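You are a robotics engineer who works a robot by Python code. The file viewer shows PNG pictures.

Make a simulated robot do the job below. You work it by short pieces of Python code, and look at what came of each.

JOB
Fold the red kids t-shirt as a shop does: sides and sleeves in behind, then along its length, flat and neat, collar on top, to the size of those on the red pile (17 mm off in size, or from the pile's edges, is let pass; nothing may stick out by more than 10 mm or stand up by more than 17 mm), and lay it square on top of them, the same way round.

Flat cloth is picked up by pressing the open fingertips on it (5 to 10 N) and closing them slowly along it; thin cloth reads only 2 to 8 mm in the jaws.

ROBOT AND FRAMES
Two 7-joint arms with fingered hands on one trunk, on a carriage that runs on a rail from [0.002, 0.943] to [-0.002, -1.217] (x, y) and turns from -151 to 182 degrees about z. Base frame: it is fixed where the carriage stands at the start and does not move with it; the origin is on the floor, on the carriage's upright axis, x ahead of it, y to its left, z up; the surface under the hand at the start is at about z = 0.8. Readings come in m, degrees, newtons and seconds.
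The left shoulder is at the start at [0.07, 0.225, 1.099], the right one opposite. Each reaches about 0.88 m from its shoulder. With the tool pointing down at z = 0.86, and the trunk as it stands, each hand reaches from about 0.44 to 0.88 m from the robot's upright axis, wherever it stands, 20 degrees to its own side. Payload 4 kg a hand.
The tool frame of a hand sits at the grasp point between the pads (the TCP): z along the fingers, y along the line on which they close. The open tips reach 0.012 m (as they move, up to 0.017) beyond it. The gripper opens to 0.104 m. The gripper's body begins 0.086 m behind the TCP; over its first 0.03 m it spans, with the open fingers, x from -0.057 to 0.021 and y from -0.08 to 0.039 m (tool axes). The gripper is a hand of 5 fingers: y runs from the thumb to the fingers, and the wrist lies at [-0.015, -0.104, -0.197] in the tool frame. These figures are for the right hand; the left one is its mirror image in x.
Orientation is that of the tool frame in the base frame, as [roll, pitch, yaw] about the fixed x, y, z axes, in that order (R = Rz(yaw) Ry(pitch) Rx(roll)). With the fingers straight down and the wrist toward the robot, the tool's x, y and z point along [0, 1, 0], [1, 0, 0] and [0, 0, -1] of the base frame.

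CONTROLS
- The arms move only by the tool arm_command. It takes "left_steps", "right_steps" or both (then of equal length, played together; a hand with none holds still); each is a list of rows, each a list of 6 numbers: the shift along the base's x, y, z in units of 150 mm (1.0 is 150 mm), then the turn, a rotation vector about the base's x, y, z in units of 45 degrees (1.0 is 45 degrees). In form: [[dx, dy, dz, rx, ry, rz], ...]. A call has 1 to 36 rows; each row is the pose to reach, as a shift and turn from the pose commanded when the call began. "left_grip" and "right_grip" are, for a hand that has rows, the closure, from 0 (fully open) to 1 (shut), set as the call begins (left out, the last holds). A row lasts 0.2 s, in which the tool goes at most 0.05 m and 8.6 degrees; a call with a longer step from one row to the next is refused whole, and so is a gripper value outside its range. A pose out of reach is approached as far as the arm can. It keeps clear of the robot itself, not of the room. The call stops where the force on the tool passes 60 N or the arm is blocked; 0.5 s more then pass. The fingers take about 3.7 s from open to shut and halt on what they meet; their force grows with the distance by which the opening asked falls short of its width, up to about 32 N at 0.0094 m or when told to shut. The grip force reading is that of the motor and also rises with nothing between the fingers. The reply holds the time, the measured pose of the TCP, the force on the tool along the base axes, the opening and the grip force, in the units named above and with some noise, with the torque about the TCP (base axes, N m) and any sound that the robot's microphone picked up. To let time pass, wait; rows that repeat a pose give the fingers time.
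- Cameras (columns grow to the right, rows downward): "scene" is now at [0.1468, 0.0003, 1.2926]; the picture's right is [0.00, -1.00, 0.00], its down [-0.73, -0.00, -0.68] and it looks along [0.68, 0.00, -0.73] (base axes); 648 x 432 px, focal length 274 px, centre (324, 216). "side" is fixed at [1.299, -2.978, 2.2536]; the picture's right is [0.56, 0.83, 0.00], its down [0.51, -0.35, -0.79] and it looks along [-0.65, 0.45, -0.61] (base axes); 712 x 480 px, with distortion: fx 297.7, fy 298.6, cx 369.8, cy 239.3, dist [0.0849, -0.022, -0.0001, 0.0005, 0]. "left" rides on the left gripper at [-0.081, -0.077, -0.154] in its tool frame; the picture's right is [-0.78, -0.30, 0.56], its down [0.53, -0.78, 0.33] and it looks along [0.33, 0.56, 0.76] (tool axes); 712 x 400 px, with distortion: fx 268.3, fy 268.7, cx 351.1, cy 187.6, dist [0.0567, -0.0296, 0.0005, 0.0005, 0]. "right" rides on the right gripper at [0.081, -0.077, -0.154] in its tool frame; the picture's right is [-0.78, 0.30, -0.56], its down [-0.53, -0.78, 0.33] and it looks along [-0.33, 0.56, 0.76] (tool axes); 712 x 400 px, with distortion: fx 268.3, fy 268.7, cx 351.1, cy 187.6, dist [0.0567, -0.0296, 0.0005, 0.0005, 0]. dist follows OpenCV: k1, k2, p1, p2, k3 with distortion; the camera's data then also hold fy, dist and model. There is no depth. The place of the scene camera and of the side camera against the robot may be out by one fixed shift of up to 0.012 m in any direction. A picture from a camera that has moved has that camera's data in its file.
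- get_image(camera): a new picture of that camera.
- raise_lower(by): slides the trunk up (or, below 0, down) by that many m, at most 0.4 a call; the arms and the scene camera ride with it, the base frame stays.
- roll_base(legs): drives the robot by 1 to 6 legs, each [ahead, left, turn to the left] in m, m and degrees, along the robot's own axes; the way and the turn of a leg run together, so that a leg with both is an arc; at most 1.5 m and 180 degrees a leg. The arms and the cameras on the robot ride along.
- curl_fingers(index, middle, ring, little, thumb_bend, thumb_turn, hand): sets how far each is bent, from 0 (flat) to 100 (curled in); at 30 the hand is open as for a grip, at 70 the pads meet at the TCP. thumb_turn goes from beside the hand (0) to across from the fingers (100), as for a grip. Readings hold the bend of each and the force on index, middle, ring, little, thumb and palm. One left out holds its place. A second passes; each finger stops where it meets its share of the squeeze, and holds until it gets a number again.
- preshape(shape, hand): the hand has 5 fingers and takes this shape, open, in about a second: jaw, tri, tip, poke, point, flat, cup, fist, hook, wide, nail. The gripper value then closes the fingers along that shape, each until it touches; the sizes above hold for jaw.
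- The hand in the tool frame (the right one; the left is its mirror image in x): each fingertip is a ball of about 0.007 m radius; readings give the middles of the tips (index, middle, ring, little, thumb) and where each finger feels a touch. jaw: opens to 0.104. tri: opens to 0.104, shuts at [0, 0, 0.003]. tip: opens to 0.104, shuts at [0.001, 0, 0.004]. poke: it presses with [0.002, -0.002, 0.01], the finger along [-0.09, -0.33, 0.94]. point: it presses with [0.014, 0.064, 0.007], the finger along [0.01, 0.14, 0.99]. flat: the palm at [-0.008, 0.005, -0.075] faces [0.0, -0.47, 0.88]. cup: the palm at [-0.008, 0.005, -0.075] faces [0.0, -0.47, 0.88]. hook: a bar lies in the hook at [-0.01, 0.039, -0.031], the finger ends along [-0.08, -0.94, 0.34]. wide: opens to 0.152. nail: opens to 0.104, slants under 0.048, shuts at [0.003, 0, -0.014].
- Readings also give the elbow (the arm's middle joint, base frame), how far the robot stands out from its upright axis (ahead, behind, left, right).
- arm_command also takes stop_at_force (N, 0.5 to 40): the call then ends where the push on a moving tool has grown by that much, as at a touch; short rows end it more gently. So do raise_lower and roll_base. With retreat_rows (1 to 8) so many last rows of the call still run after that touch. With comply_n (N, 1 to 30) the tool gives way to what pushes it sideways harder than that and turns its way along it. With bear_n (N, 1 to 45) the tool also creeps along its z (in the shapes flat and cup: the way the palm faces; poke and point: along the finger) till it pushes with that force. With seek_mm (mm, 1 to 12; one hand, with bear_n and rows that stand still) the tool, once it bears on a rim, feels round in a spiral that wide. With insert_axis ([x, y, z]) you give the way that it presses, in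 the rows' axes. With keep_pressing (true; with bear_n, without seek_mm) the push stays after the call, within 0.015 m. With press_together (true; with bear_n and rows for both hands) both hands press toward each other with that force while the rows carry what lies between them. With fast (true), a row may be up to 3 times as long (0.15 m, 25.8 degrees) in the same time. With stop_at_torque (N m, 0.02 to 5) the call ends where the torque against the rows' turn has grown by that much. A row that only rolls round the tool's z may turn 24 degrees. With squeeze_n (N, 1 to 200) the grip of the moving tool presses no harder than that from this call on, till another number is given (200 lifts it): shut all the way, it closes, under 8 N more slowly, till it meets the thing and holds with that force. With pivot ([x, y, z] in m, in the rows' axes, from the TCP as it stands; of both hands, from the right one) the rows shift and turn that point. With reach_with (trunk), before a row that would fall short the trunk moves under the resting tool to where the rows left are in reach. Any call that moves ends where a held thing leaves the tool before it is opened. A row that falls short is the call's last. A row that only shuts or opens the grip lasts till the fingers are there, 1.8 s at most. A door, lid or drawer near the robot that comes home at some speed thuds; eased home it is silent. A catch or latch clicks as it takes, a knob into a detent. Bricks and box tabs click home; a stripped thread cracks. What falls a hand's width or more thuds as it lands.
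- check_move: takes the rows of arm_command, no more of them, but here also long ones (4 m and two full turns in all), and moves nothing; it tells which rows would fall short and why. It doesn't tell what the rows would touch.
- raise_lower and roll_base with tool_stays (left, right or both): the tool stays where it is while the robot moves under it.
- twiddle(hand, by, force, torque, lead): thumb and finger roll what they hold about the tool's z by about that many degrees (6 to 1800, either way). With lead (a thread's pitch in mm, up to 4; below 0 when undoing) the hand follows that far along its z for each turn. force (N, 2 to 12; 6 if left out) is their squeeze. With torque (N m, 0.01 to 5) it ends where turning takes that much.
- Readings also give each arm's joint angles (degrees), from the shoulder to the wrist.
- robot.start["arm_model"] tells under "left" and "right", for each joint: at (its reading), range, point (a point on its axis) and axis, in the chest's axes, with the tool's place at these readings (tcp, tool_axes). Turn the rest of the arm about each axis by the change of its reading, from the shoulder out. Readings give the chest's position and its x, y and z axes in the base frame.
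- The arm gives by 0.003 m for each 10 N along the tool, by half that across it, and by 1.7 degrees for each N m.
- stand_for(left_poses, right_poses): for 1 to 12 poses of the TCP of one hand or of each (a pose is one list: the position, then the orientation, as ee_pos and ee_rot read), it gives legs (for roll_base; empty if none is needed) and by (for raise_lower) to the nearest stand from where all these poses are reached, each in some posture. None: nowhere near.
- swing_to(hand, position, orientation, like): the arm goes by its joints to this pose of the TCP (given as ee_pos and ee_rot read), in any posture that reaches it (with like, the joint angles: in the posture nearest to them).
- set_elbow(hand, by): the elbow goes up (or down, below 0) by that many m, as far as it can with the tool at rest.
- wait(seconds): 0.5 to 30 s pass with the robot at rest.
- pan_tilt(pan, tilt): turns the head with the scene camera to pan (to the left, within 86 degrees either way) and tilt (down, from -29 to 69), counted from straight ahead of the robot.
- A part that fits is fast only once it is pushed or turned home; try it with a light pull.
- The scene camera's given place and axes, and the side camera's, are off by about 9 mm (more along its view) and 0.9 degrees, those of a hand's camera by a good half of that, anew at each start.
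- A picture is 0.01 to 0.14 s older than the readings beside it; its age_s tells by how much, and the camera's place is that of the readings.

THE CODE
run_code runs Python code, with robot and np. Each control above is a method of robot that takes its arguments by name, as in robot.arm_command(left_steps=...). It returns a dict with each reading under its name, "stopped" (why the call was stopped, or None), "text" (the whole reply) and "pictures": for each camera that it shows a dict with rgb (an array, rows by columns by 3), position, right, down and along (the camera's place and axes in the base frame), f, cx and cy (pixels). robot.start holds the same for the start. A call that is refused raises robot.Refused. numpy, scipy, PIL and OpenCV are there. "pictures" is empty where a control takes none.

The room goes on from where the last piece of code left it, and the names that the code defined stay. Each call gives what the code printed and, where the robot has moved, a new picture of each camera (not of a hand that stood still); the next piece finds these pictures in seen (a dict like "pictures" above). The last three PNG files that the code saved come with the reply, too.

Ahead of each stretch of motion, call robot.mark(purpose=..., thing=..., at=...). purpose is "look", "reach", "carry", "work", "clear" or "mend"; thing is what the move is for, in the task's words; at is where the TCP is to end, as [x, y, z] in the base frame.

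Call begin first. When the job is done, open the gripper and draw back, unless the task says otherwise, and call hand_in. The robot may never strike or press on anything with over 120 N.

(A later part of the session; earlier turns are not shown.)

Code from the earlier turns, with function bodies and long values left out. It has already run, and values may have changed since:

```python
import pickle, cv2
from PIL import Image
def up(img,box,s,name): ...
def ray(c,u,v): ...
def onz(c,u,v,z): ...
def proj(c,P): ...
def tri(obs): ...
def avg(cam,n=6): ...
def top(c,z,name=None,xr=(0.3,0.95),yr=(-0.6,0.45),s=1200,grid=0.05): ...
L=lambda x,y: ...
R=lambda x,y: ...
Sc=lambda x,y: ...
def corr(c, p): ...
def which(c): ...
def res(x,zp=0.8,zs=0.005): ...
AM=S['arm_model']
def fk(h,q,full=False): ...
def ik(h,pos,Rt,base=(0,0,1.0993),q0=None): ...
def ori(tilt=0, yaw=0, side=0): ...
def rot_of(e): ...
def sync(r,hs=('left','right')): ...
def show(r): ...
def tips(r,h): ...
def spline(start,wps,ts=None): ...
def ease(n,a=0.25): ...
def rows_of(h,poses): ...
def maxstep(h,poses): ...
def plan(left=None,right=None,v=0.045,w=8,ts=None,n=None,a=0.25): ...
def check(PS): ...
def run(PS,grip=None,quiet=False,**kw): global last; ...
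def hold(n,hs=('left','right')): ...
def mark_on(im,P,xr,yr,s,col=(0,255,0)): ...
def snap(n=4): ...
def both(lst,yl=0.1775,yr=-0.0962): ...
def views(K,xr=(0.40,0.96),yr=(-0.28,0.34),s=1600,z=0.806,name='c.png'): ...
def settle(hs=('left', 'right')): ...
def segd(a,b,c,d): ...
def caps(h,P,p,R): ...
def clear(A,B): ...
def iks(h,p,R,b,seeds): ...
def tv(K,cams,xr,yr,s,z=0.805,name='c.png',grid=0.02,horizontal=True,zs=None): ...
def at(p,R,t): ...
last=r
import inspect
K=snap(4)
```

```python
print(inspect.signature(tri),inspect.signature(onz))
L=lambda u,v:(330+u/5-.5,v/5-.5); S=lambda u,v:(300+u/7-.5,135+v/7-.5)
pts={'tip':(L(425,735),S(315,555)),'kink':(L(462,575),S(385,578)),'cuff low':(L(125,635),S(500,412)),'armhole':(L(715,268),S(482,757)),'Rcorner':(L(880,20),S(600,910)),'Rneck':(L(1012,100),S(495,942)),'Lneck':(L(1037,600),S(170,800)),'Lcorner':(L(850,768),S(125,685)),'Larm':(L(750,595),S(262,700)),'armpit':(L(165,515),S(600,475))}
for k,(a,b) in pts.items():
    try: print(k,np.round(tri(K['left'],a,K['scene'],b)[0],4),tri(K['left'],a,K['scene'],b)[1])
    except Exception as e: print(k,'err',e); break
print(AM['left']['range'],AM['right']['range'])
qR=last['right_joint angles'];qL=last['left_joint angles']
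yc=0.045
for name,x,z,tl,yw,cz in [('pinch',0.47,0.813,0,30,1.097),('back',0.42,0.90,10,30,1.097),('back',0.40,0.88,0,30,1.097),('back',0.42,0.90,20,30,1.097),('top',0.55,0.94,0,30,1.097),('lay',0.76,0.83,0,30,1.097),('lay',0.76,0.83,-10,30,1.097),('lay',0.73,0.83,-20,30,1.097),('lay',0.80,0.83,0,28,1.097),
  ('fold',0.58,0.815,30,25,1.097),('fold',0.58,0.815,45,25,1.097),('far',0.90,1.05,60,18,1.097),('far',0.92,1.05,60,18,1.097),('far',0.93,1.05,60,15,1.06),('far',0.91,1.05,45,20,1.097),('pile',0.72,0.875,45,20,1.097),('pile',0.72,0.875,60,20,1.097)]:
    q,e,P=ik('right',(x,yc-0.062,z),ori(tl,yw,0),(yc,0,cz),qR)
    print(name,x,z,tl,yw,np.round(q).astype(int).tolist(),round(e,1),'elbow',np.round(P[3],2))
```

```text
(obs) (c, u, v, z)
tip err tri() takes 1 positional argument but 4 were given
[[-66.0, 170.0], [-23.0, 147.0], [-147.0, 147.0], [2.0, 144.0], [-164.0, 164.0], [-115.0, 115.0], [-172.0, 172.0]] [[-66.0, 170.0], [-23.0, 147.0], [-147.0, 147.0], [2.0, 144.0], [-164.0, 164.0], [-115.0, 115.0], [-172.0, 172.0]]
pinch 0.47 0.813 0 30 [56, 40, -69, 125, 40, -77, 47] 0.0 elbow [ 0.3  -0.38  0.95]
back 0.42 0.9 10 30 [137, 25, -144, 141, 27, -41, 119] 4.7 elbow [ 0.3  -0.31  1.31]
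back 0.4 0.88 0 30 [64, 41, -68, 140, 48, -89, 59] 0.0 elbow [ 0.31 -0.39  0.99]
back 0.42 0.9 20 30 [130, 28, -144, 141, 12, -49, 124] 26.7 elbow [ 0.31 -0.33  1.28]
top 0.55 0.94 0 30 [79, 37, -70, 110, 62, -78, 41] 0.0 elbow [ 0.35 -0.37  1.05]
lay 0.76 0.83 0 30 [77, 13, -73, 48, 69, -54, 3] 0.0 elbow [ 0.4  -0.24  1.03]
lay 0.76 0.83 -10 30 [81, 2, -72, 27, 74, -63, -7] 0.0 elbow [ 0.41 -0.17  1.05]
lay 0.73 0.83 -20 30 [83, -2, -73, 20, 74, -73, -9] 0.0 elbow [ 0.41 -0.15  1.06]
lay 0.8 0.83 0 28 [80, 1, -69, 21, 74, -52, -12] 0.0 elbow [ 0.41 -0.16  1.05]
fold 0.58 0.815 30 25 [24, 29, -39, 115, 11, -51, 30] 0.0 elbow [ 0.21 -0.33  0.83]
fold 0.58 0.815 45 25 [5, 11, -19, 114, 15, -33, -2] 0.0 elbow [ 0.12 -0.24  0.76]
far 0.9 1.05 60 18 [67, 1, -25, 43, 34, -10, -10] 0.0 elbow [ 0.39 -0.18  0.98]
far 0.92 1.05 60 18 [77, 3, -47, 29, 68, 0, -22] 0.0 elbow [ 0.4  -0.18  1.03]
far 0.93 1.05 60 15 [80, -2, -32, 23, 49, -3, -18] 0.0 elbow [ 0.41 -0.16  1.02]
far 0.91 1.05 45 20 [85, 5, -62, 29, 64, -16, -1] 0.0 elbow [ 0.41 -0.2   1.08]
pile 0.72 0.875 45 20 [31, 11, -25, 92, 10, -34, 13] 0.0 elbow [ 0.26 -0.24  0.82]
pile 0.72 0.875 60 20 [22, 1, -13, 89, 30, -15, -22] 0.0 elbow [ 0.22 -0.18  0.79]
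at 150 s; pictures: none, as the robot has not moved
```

```python
for k,(a,b) in pts.items():
    r_=tri([(K['left'],*a),(K['scene'],*b)])
    print(k,r_)
print(np.round(K['left']['position'],3),np.round(K['scene']['position'],3))
print(np.round(tips(last,'left'),4))
```

```text
tip (array([0.55687997, 0.1019892 , 0.80367032]), [array([-2.6, -1.2]), array([-1.,  1.])])
kink (array([0.54361586, 0.07122413, 0.81809109]), [array([-3.4, -1.5]), array([-1.2,  1.3])])
cuff low (array([0.63533704, 0.06551365, 0.82099461]), [array([-2.7, -1. ]), array([-0.8,  1.3])])
armhole (array([0.48981291, 0.01486119, 0.81671815]), [array([-3. , -1.2]), array([-1.1,  1.1])])
Rcorner (array([ 0.45815949, -0.03518807,  0.8105467 ]), [array([-2.5, -0.9]), array([-1. ,  0.9])])
Rneck (array([ 0.43814341, -0.01055067,  0.80328064]), [array([-3.5, -1.2]), array([-1.3,  1.1])])
Lneck (array([0.44080865, 0.09808694, 0.80383526]), [array([-3.6, -1.6]), array([-1.3,  0.8])])
Lcorner (array([0.46952483, 0.12893148, 0.81279448]), [array([-2.8, -1.4]), array([-1. ,  0.6])])
Larm (array([0.48594542, 0.08786194, 0.80937842]), [array([-2.8, -1.3]), array([-1. ,  0.8])])
armpit (array([0.63258689, 0.02504791, 0.81009527]), [array([-2.1, -0.8]), array([-0.7,  1.1])])
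[0.432 0.234 1.076] [ 0.13  -0.083  1.285]
[[0.56   0.1937 0.9139]
 [0.5742 0.2018 0.9158]
 [0.5891 0.2105 0.9211]
 [0.6027 0.2152 0.9349]
 [0.5361 0.2456 0.9192]]
at 150 s; pictures: none, as the robot has not moved
```

```python
robot.mark(purpose='reach',thing='red kids t-shirt',at=[0.66,0.115,0.92])
a=np.radians(28.1);dy=0.045+0.1518
r=robot.roll_base(legs=[[dy*np.sin(a),dy*np.cos(a),-28.1]]);last=r;sync(r);show(r)
K=snap(3)
tv(K,['scene'],(0.40,0.98),(-0.48,0.22),1600,z=0.806,name='a.png')
```

```text
t 152.0 stopped None base [0.0032, 0.0384, -0.5] chest z 1.0965
left [0.6604, 0.1051, 0.9204] [-176.9, -5.0, 1.6] F [0.1, -0.3, 0.0] w 0.0426 gf 0.0 ff [0.0, 0.0, 0.1, 0.1, 0.1, 0.0] q [89, 23, -82, 61, 110, -71, -55]
right [0.7884, -0.2483, 0.9206] [166.2, 8.1, 116.7] F [0.1, -0.1, 0.1] w 0.0384 gf 0.0 ff [0.0, 0.0, 0.0, 0.0, 0.0, 0.1] q [77, 38, -65, 59, 76, -48, -15]
at 152 s; pictures: scene, right, left, side, a.png
```

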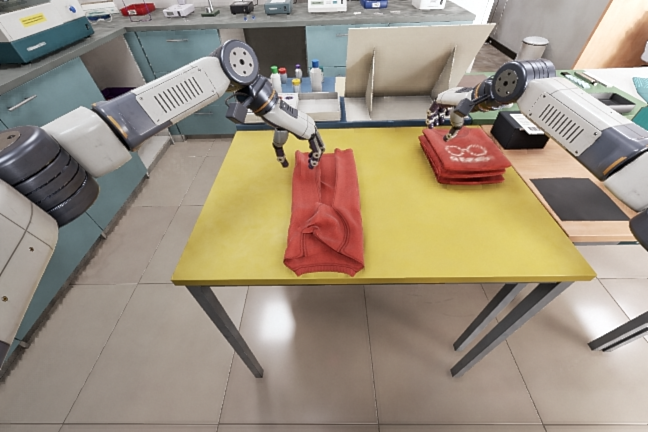

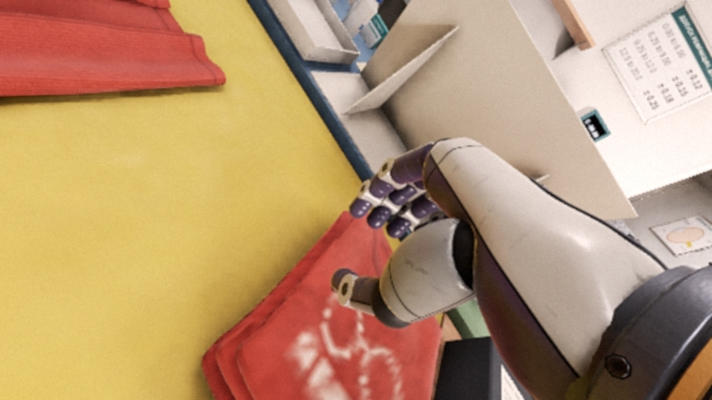

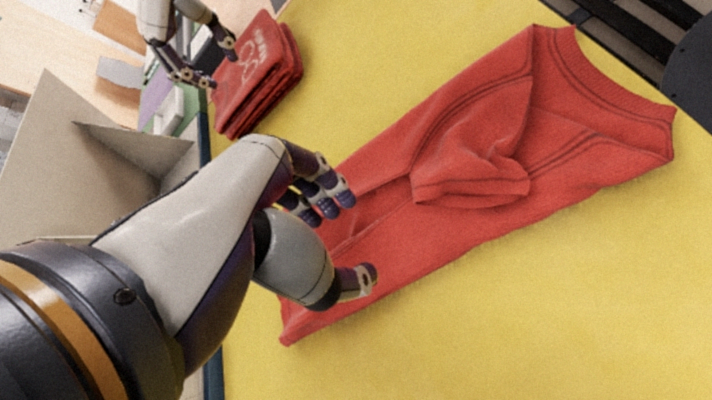

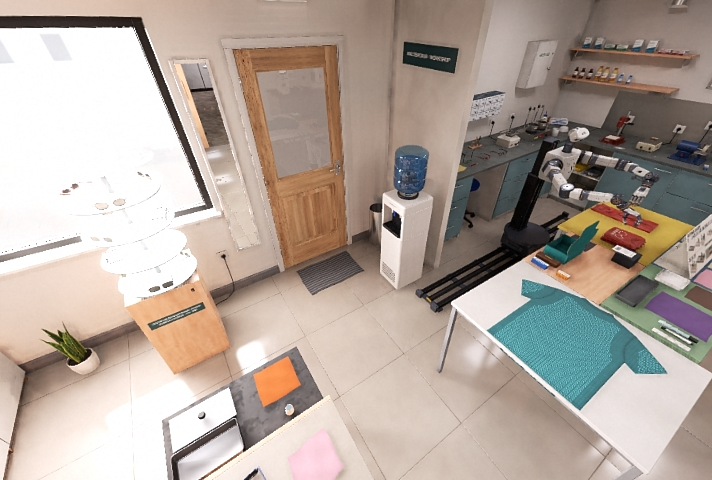

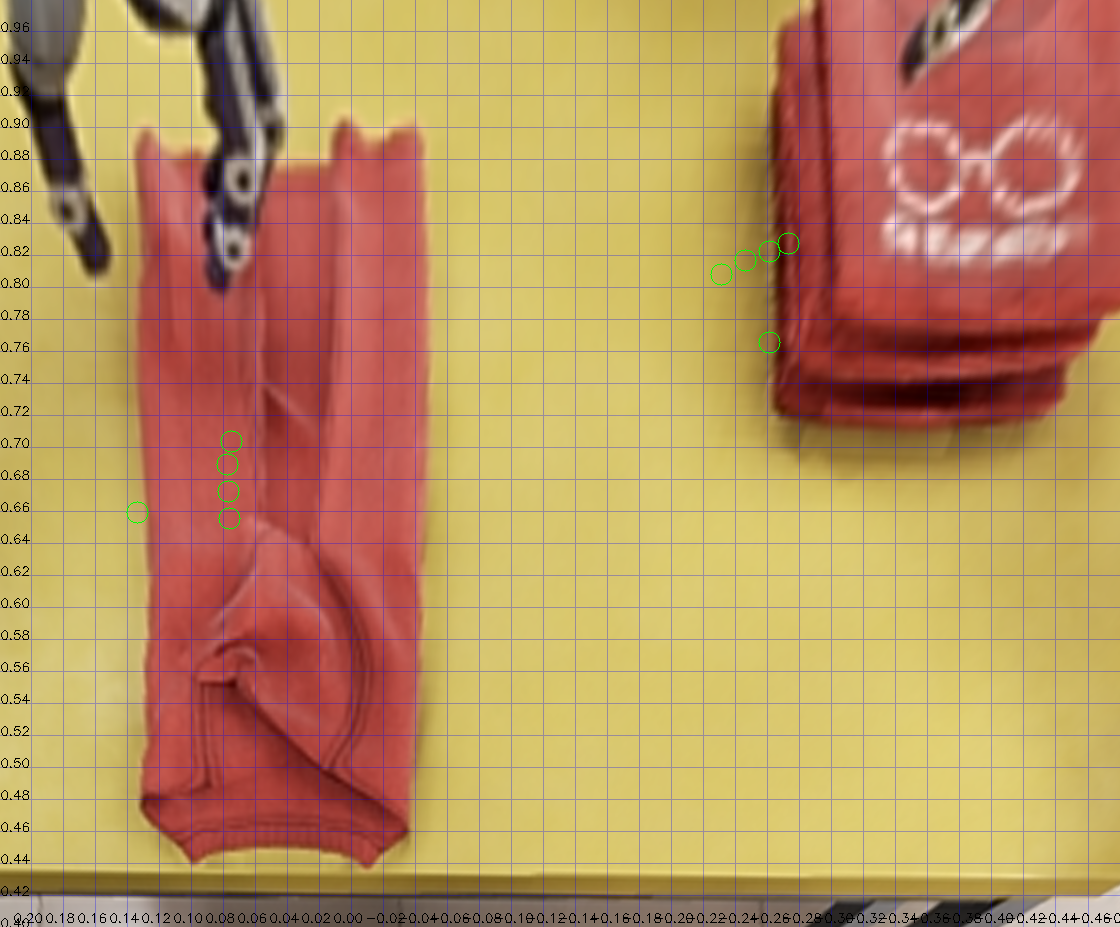

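```python
up(K['left']['rgb'],(390,10,690,230),4,'a.png')
Rl=ori(-12,-60,-5); MID=np.array(last['left_fingertips'][1]); print(MID)
d=np.array([-0.45,0.89,0]); p0=np.array([0.568,0.080,0])
P=lambda s,z:at(p0+d*s+[0,0,z],Rl,MID)
Rr=ori(0,30,0)
PS1=plan(left=[P(-0.018,0.855)],right=[((0.56,-0.13,0.92),ori(5,30,-3)),((0.475,-0.06,0.89),Rr)])
check(PS1)
print(np.round(Rl.apply(np.array(last['left_fingertips']))+P(0.006,0.8185)[0],4))
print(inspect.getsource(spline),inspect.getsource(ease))
```

```text
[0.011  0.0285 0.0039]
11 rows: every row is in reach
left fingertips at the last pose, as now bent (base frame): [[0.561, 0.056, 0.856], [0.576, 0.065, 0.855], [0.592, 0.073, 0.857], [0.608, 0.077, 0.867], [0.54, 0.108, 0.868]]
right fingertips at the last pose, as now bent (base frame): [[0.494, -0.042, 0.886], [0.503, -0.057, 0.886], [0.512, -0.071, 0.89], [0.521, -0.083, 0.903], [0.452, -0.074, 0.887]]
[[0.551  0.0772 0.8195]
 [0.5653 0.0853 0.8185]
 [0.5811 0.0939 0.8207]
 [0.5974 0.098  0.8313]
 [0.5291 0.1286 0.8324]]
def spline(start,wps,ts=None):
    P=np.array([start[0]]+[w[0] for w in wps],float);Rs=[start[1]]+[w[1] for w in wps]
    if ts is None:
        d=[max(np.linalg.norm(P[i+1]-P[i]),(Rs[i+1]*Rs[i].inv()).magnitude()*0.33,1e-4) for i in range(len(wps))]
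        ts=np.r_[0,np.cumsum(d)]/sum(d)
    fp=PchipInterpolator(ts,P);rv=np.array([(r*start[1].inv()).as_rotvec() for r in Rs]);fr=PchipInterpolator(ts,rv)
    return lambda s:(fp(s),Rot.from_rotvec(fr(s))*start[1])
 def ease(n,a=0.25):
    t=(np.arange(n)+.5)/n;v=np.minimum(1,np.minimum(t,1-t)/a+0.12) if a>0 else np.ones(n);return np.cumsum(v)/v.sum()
at 152 s; pictures: scene, side, a.png
```

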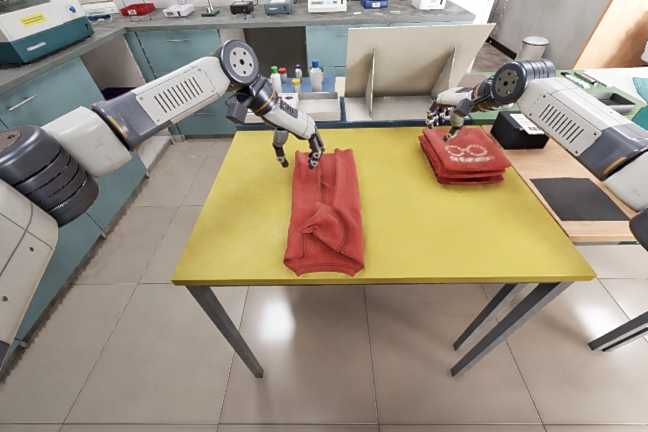

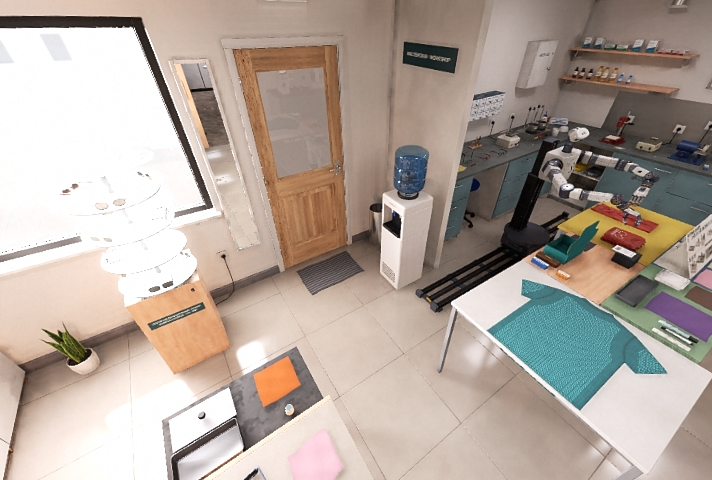

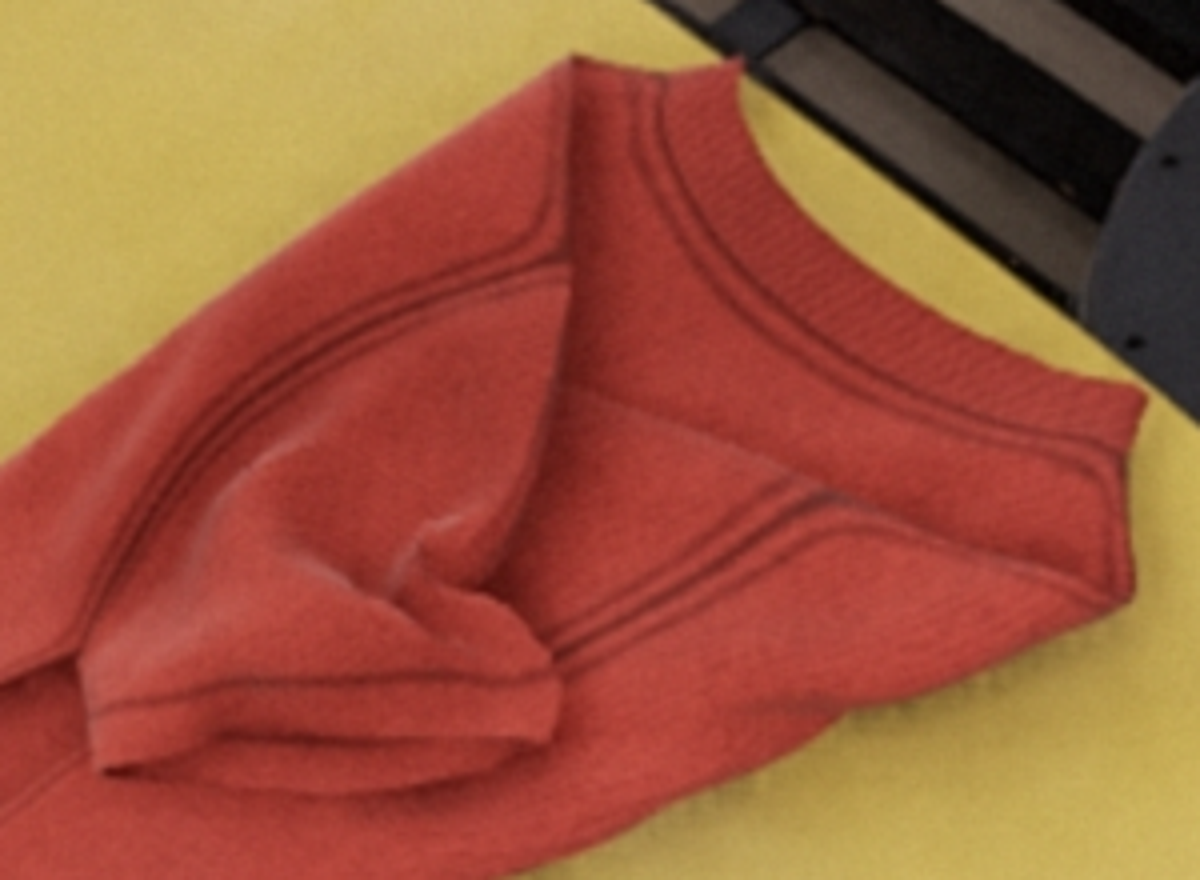

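```python
robot.mark(purpose='work',thing='right sleeve of the red kids t-shirt',at=list(P(0.02,0.8185)[0]))
PS1=plan(left=[P(-0.012,0.845)],right=[((0.56,-0.13,0.92),ori(5,30,-3)),((0.475,-0.06,0.89),Rr)])
run(PS1,quiet=True)
PS={'left':[P(-0.007,0.835),P(-0.002,0.826),P(0.003,0.8200),P(0.008,0.8180),P(0.013,0.8175),P(0.018,0.8175),P(0.022,0.8178),P(0.024,0.824),P(0.026,0.838)]}
run(PS,quiet=True)
robot.mark(purpose='reach',thing='shoulders of the red kids t-shirt',at=[0.478,0.13,0.885])
PS=plan(left=[((0.53,0.13,0.87),ori(-7,-48,-3)),((0.478,0.135,0.885),ori(0,-30,0))])
run(PS)
K=snap(3)
tv(K,['scene','left','right'],(0.41,0.70),(-0.07,0.16),2200,z=0.81,name='a.png')
Image.fromarray(np.vstack([K['left']['rgb'],K['right']['rgb']])).resize((1068,1200),Image.BICUBIC).save('b.png')
```

```text
t 160.1 stopped None base [0.0033, 0.0389, -0.6] chest z 1.0988
left [0.4795, 0.1347, 0.8847] [-179.9, 0.1, 60.0] F [0.0, -0.2, 0.1] w 0.0426 gf 0.2 ff [0.1, 0.0, 0.0, 0.0, 0.1, 0.1] q [93, 49, -96, 127, 59, -62, 56]
right [0.4757, -0.0604, 0.8901] [-179.9, -0.1, 119.9] F [0.1, -0.2, 0.0] w 0.0384 gf 0.1 ff [0.1, 0.1, 0.1, 0.0, 0.0, 0.1] q [72, 48, -72, 127, 56, -75, 48]
  > left joints allow a turn about the tool's z of: [210.0, -120.0]
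at 160 s; pictures: scene, right, left, side, a.png, b.png
```

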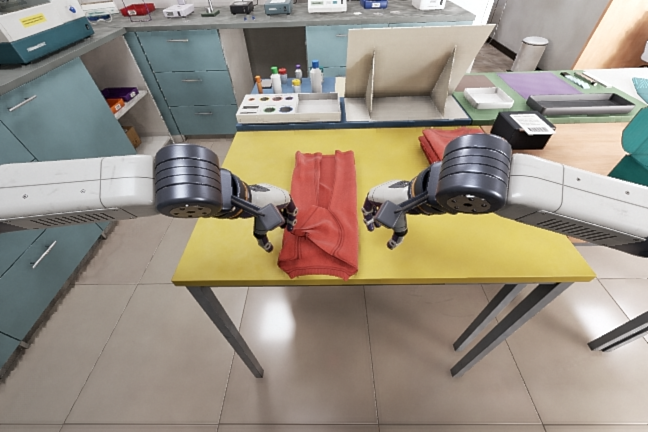

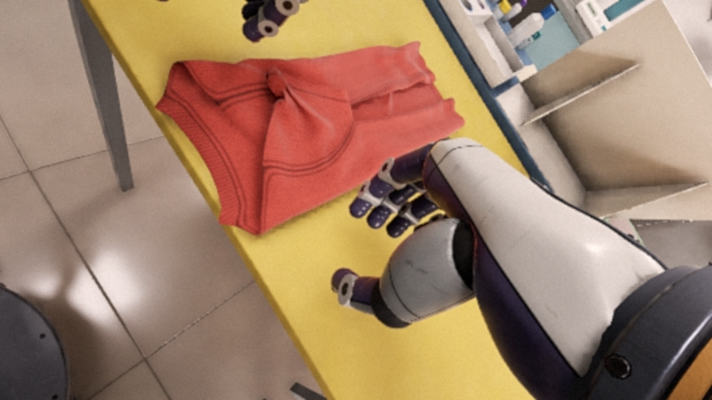

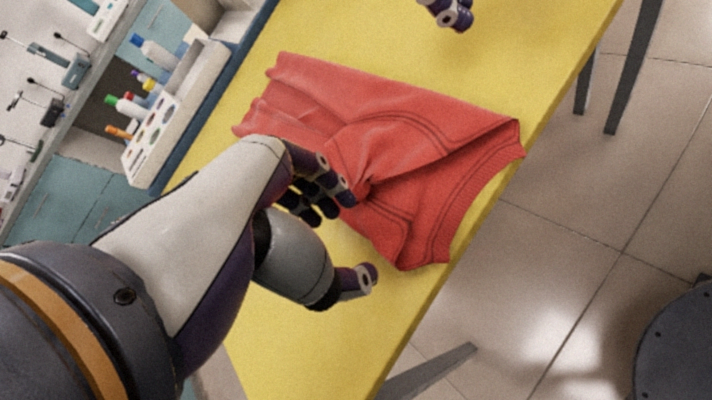

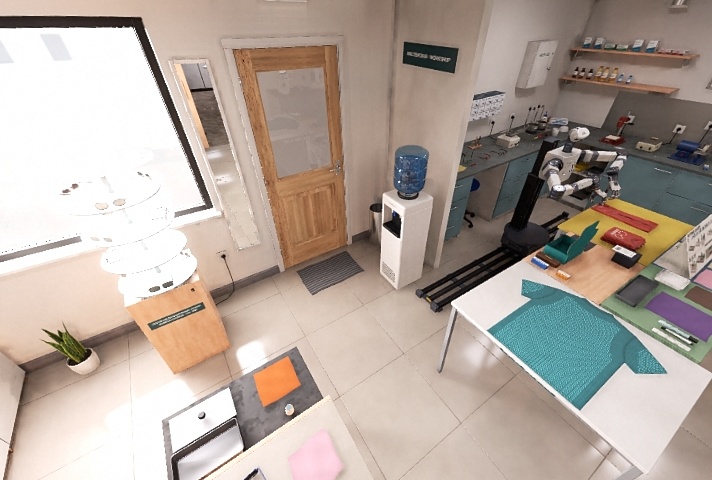

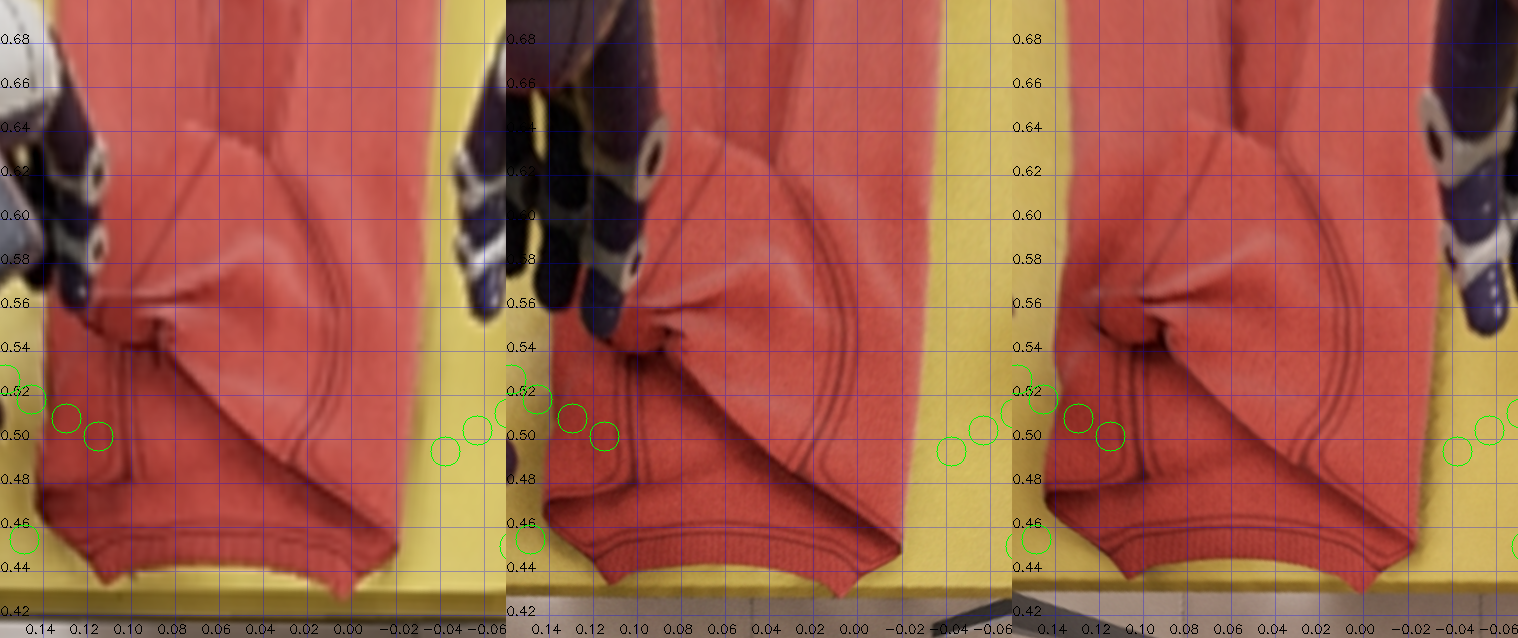

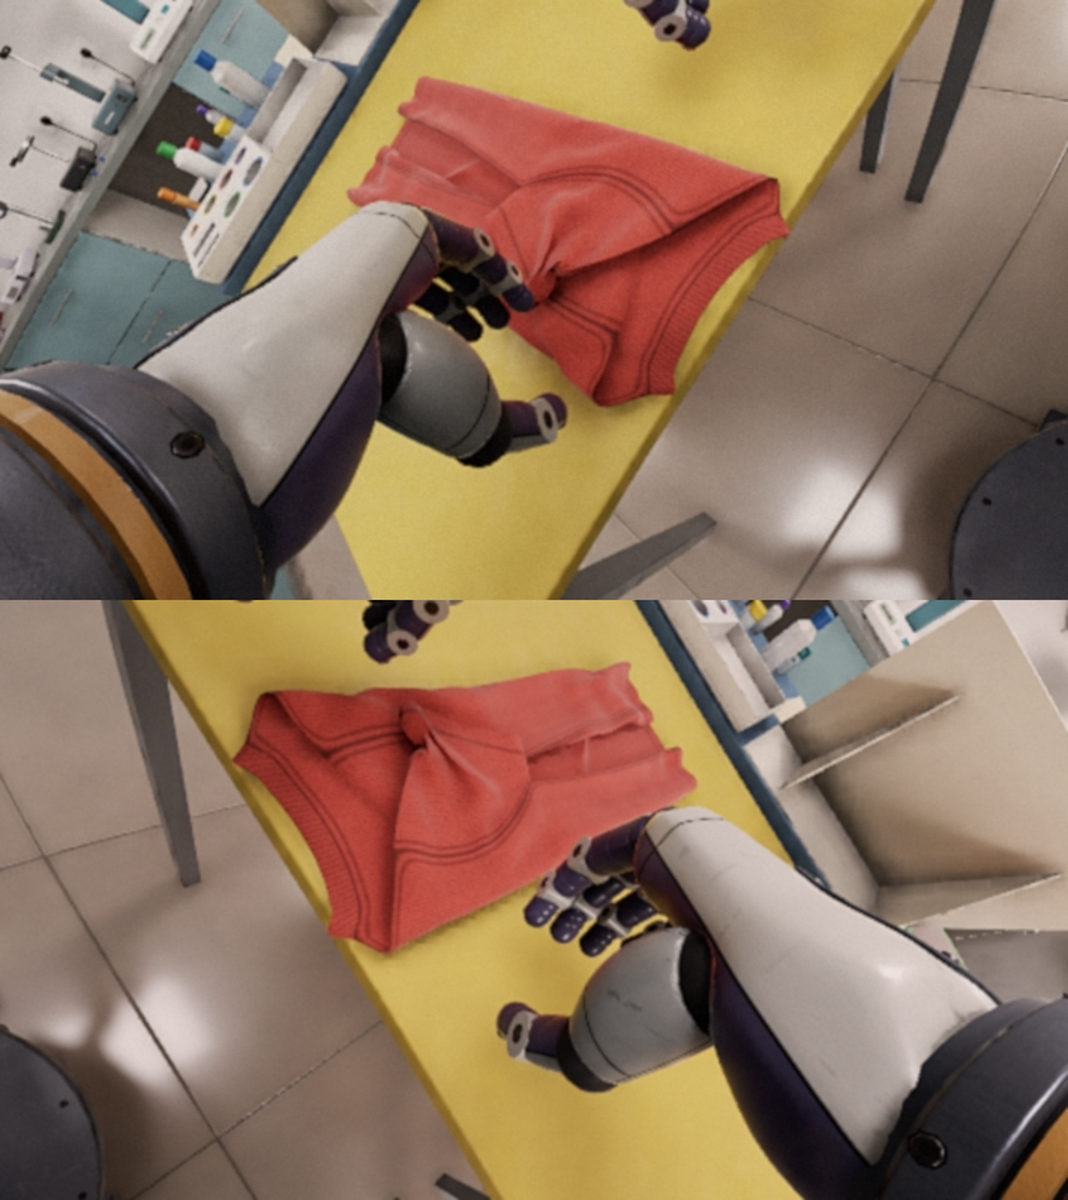

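```python
K=snap(6)
up(K['right']['rgb'],(220,40,340,140),9,'a.png')
up(K['left']['rgb'],(310,130,430,230),9,'b.png')
tv(K,['scene','right'],(0.41,0.93),(-0.08,0.18),2000,z=0.81,name='c.png')
```

```text
at 160 s; pictures: a.png, b.png, c.png
```

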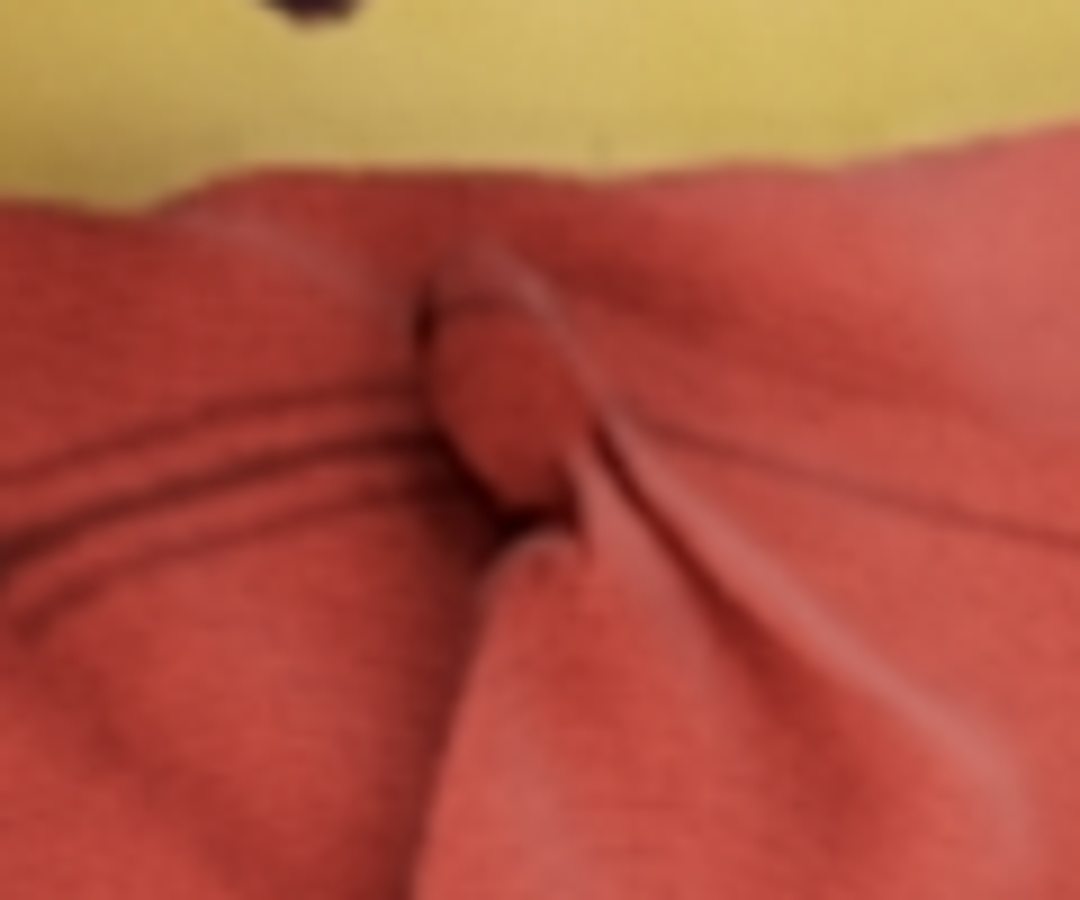

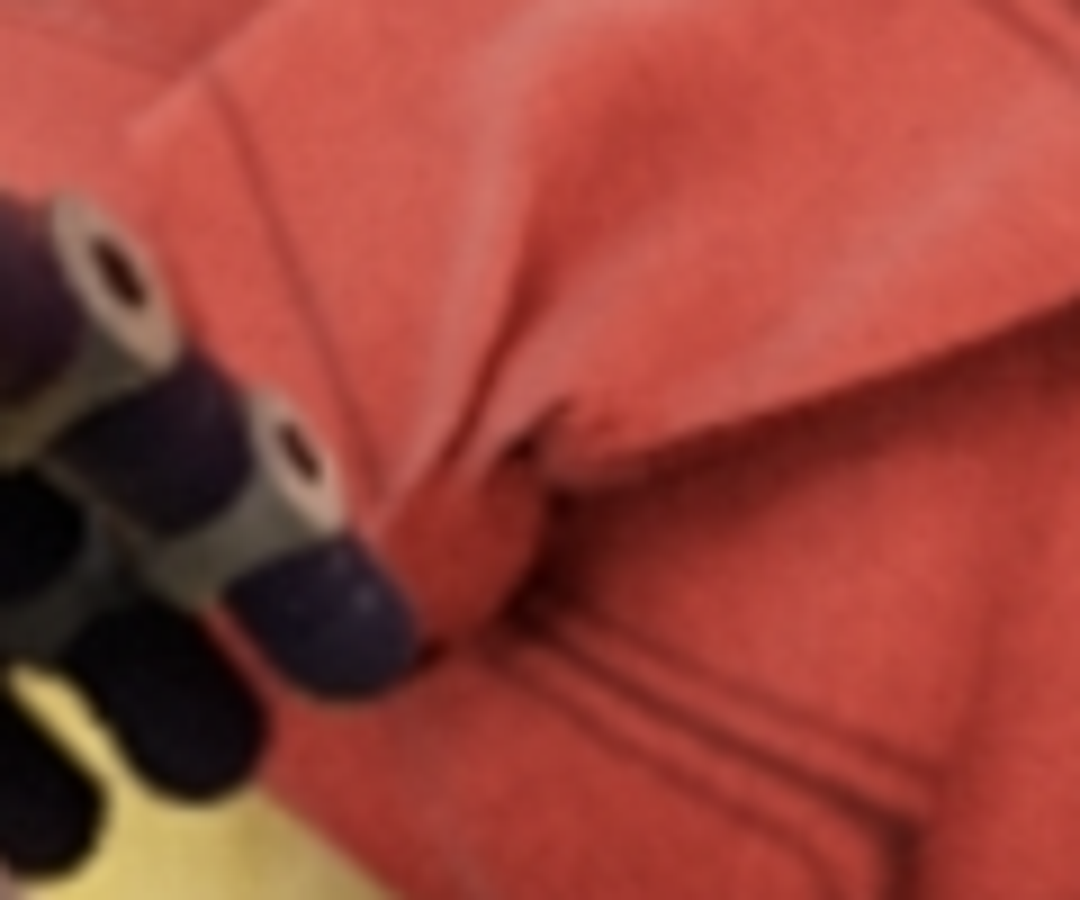

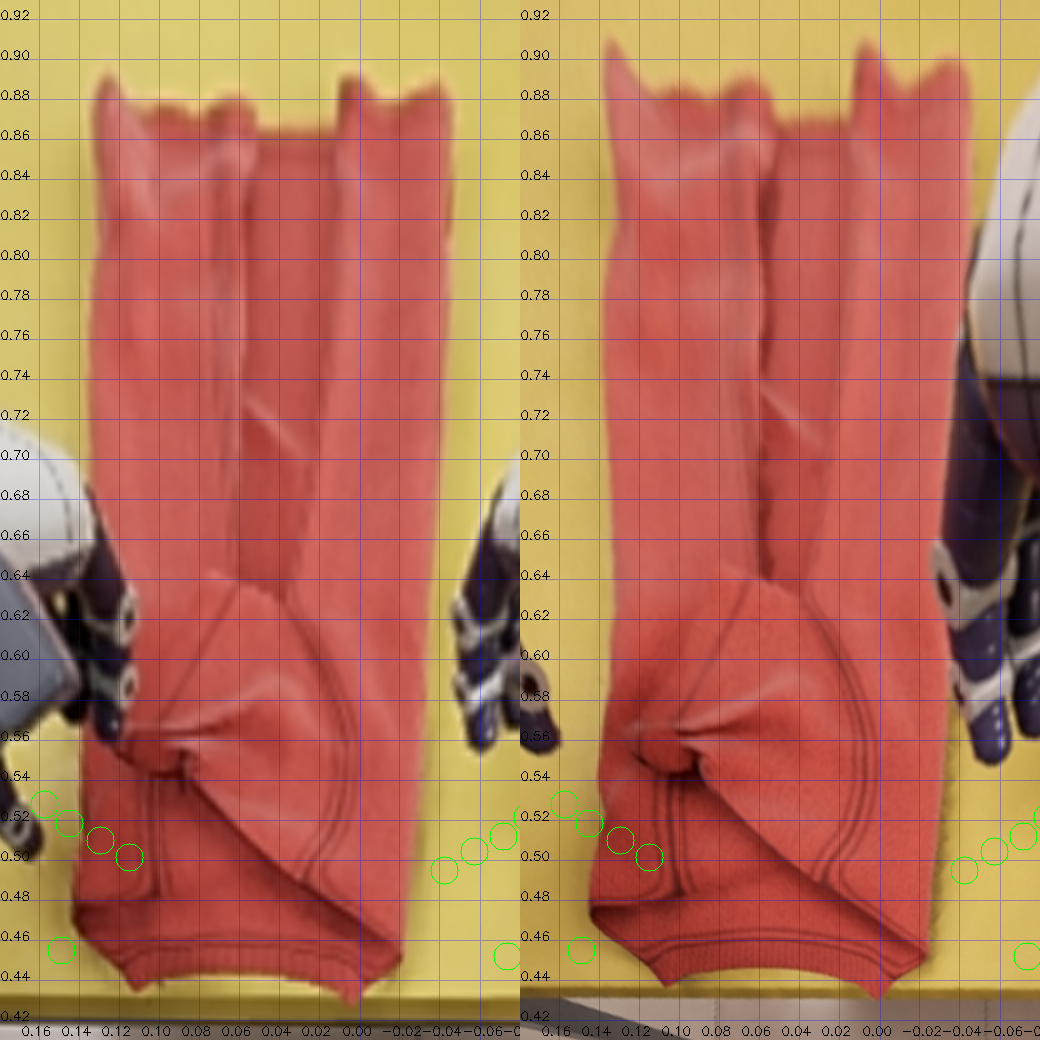

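```python
print(tri([(K['right'],220+545/9-.5,40+535/9-.5),(K['left'],310+560/9-.5,130+405/9-.5)]))
print(np.round(last['left_fingertips'],4),np.round(last['right_fingertips'],4))
RL,RR=ori(1.5,-30,0),ori(1.5,30,0)
pL=np.array([0.476,0.126,0.8155]);pR=np.array([0.4645,-0.011,0.8155])
xr,yr,s=(0.41,0.56),(-0.06,0.18),3000
ims=[]
for n in ('scene','left','right'):
    im=top(K[n],0.806,xr=xr,yr=yr,s=s,grid=0.02)
    T=np.array(last['right_fingertips'])
    mark_on(im,RR.apply(T)+pR,xr,yr,s);mark_on(im,RL.apply(T*[-1,1,1])+pL,xr,yr,s);ims.append(im)
Image.fromarray(np.vstack(ims)).save('a.png')
def both(x,z,tl,dy=0,yw=30,dx=0.008):
    return ((x+dx/2,pL[1]+dy,z),ori(tl,-yw,0)),((x-dx/2,pR[1]+dy,z),ori(tl,yw,0))
W=[both(0.47,0.815,1.5,dx=0.0115),both(0.455,0.86,2),both(0.435,0.94,2,-0.003),both(0.50,0.945,0,-0.006),both(0.58,0.915,-5,-0.009),both(0.66,0.885,-10,-0.011),both(0.745,0.835,-14,-0.013)]
PS=plan(left=[w[0] for w in W],right=[w[1] for w in W]);check(PS)
```

```text
(array([0.53475397, 0.08119969, 0.8274492 ]), [array([-0.1,  0. ]), array([-0., -0.])])
[[-0.0057  0.0287  0.0043]
 [ 0.011   0.0285  0.0039]
 [ 0.0287  0.0282  0.0001]
 [ 0.0439  0.0302 -0.0125]
 [ 0.0001 -0.0286  0.0027]] [[ 0.0061  0.0255  0.0038]
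 [-0.0114  0.0264  0.004 ]
 [-0.0279  0.0258 -0.0007]
 [-0.0429  0.0278 -0.0125]
 [ 0.0002 -0.0276  0.004 ]]
19 rows: every row is in reach
left fingertips at the last pose, as now bent (base frame): [[0.77, 0.094, 0.824], [0.777, 0.11, 0.824], [0.787, 0.124, 0.828], [0.799, 0.134, 0.839], [0.724, 0.128, 0.839]]
right fingertips at the last pose, as now bent (base frame): [[0.758, -0.007, 0.825], [0.768, -0.021, 0.825], [0.777, -0.036, 0.829], [0.789, -0.046, 0.841], [0.718, -0.038, 0.839]]
at 160 s; pictures: scene, side, a.png
```

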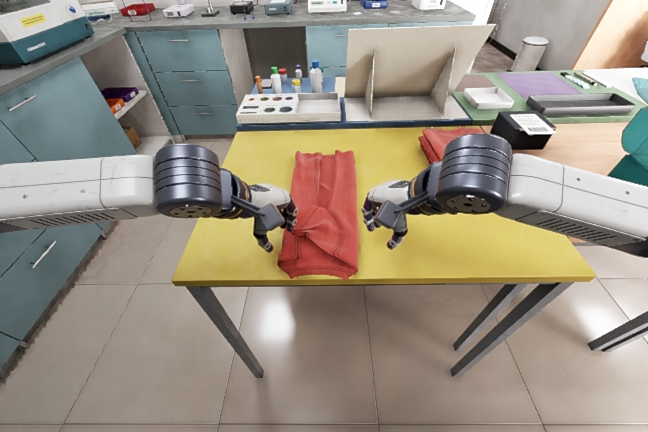

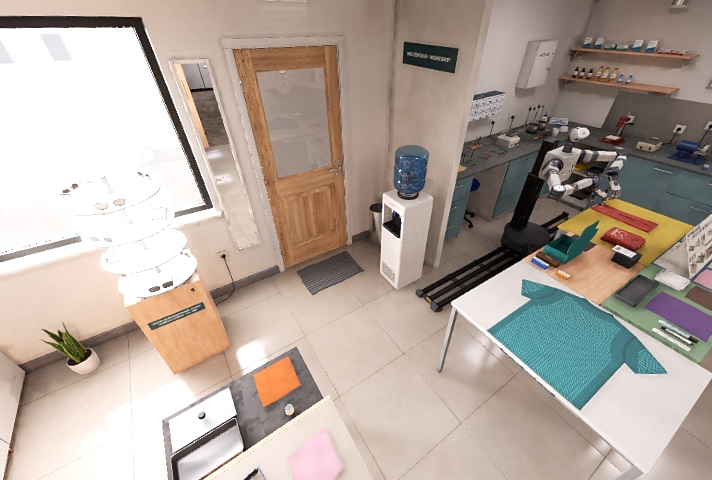

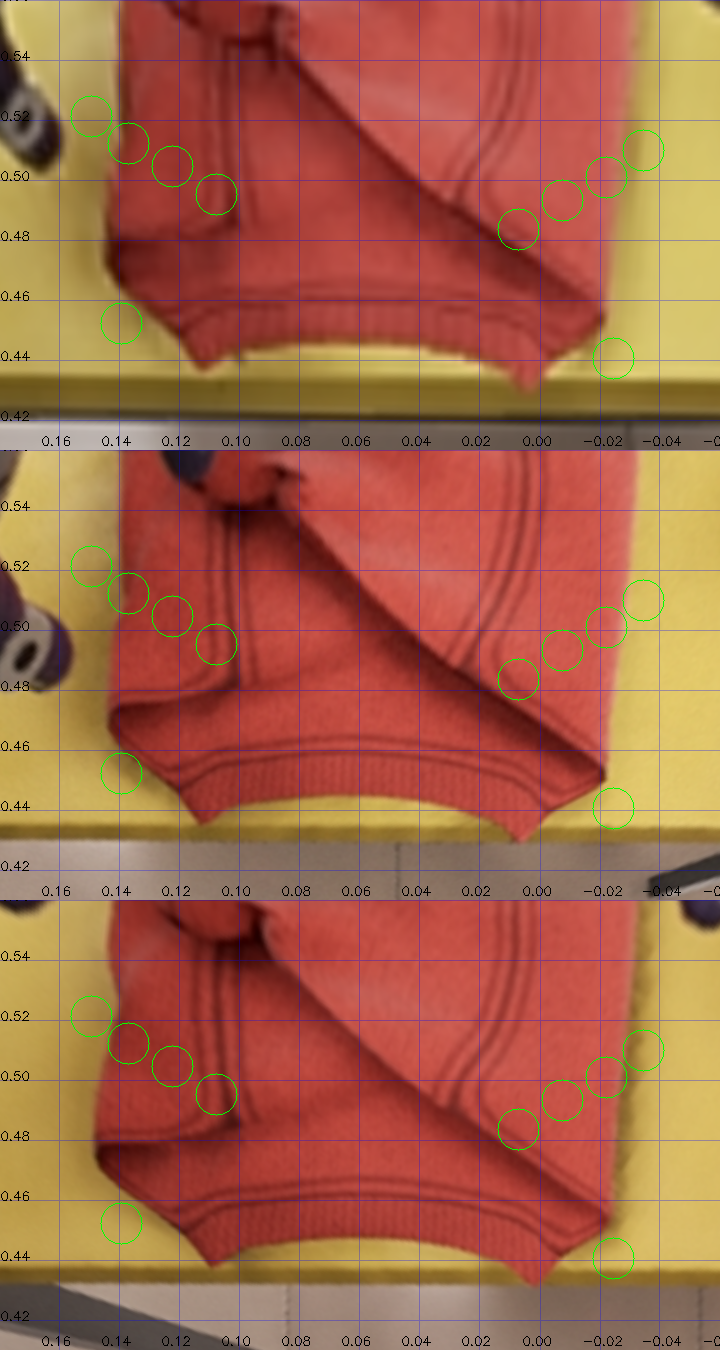

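```python
def sweep(K,cams,xr,yr,zs,s=1500,win=0.008):
    sig=win*s/2;C=[]
    for z in zs:
        F=[]
        for n in cams:
            c=dict(K[n]);g=np.log(c['rgb'].astype(np.float32).sum(2)+30);c['rgb']=g
            im=top(c,z,xr=xr,yr=yr,s=s,grid=0)
            im=cv2.GaussianBlur(im,(0,0),s*0.0008)-cv2.GaussianBlur(im,(0,0),s*0.005);F.append(im)
        sc=0;k=0
        for i in range(len(F)):
            for j in range(i+1,len(F)):
                G=lambda a:cv2.GaussianBlur(a,(0,0),sig)
                sc=sc+G(F[i]*F[j])/np.sqrt(G(F[i]**2)*G(F[j]**2)+1e-10);k+=1
        C.append(sc/k)
    C=np.array(C);return np.array(zs)[C.argmax(0)],C.max(0)
def hshow(K,cams,xr,yr,z0,z1,name,s=2500,win=0.008,thr=0.6):
    Z,Q=sweep(K,cams,xr,yr,np.arange(z0,z1,0.001),s,win)
    col=cv2.applyColorMap(((Z-z0)/(z1-z0)*255).astype(np.uint8),cv2.COLORMAP_JET)[...,::-1].copy();col[Q<thr]=90
    for i in range(20,Z.shape[0],40):
        for j in range(20,Z.shape[1],40):
            if Q[i,j]>=thr: cv2.putText(col,'%d'%round((Z[i,j]-0.8)*1000),(j-10,i+5),0,.45,(255,255,255),1)
    Image.fromarray(np.hstack([top(K[cams[0]],(z0+z1)/2,xr=xr,yr=yr,s=s,grid=0.02),col])).save(name);return Z,Q
Z,Q=hshow(K,['right','left'],(0.42,0.68),(-0.05,0.16),0.798,0.84,'a.png',s=3000)
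Z,Q=hshow(K,['right','scene'],(0.42,0.92),(-0.07,0.16),0.798,0.84,'b.png',s=2200,win=0.011)
```

```text
at 160 s; pictures: a.png, b.png
```

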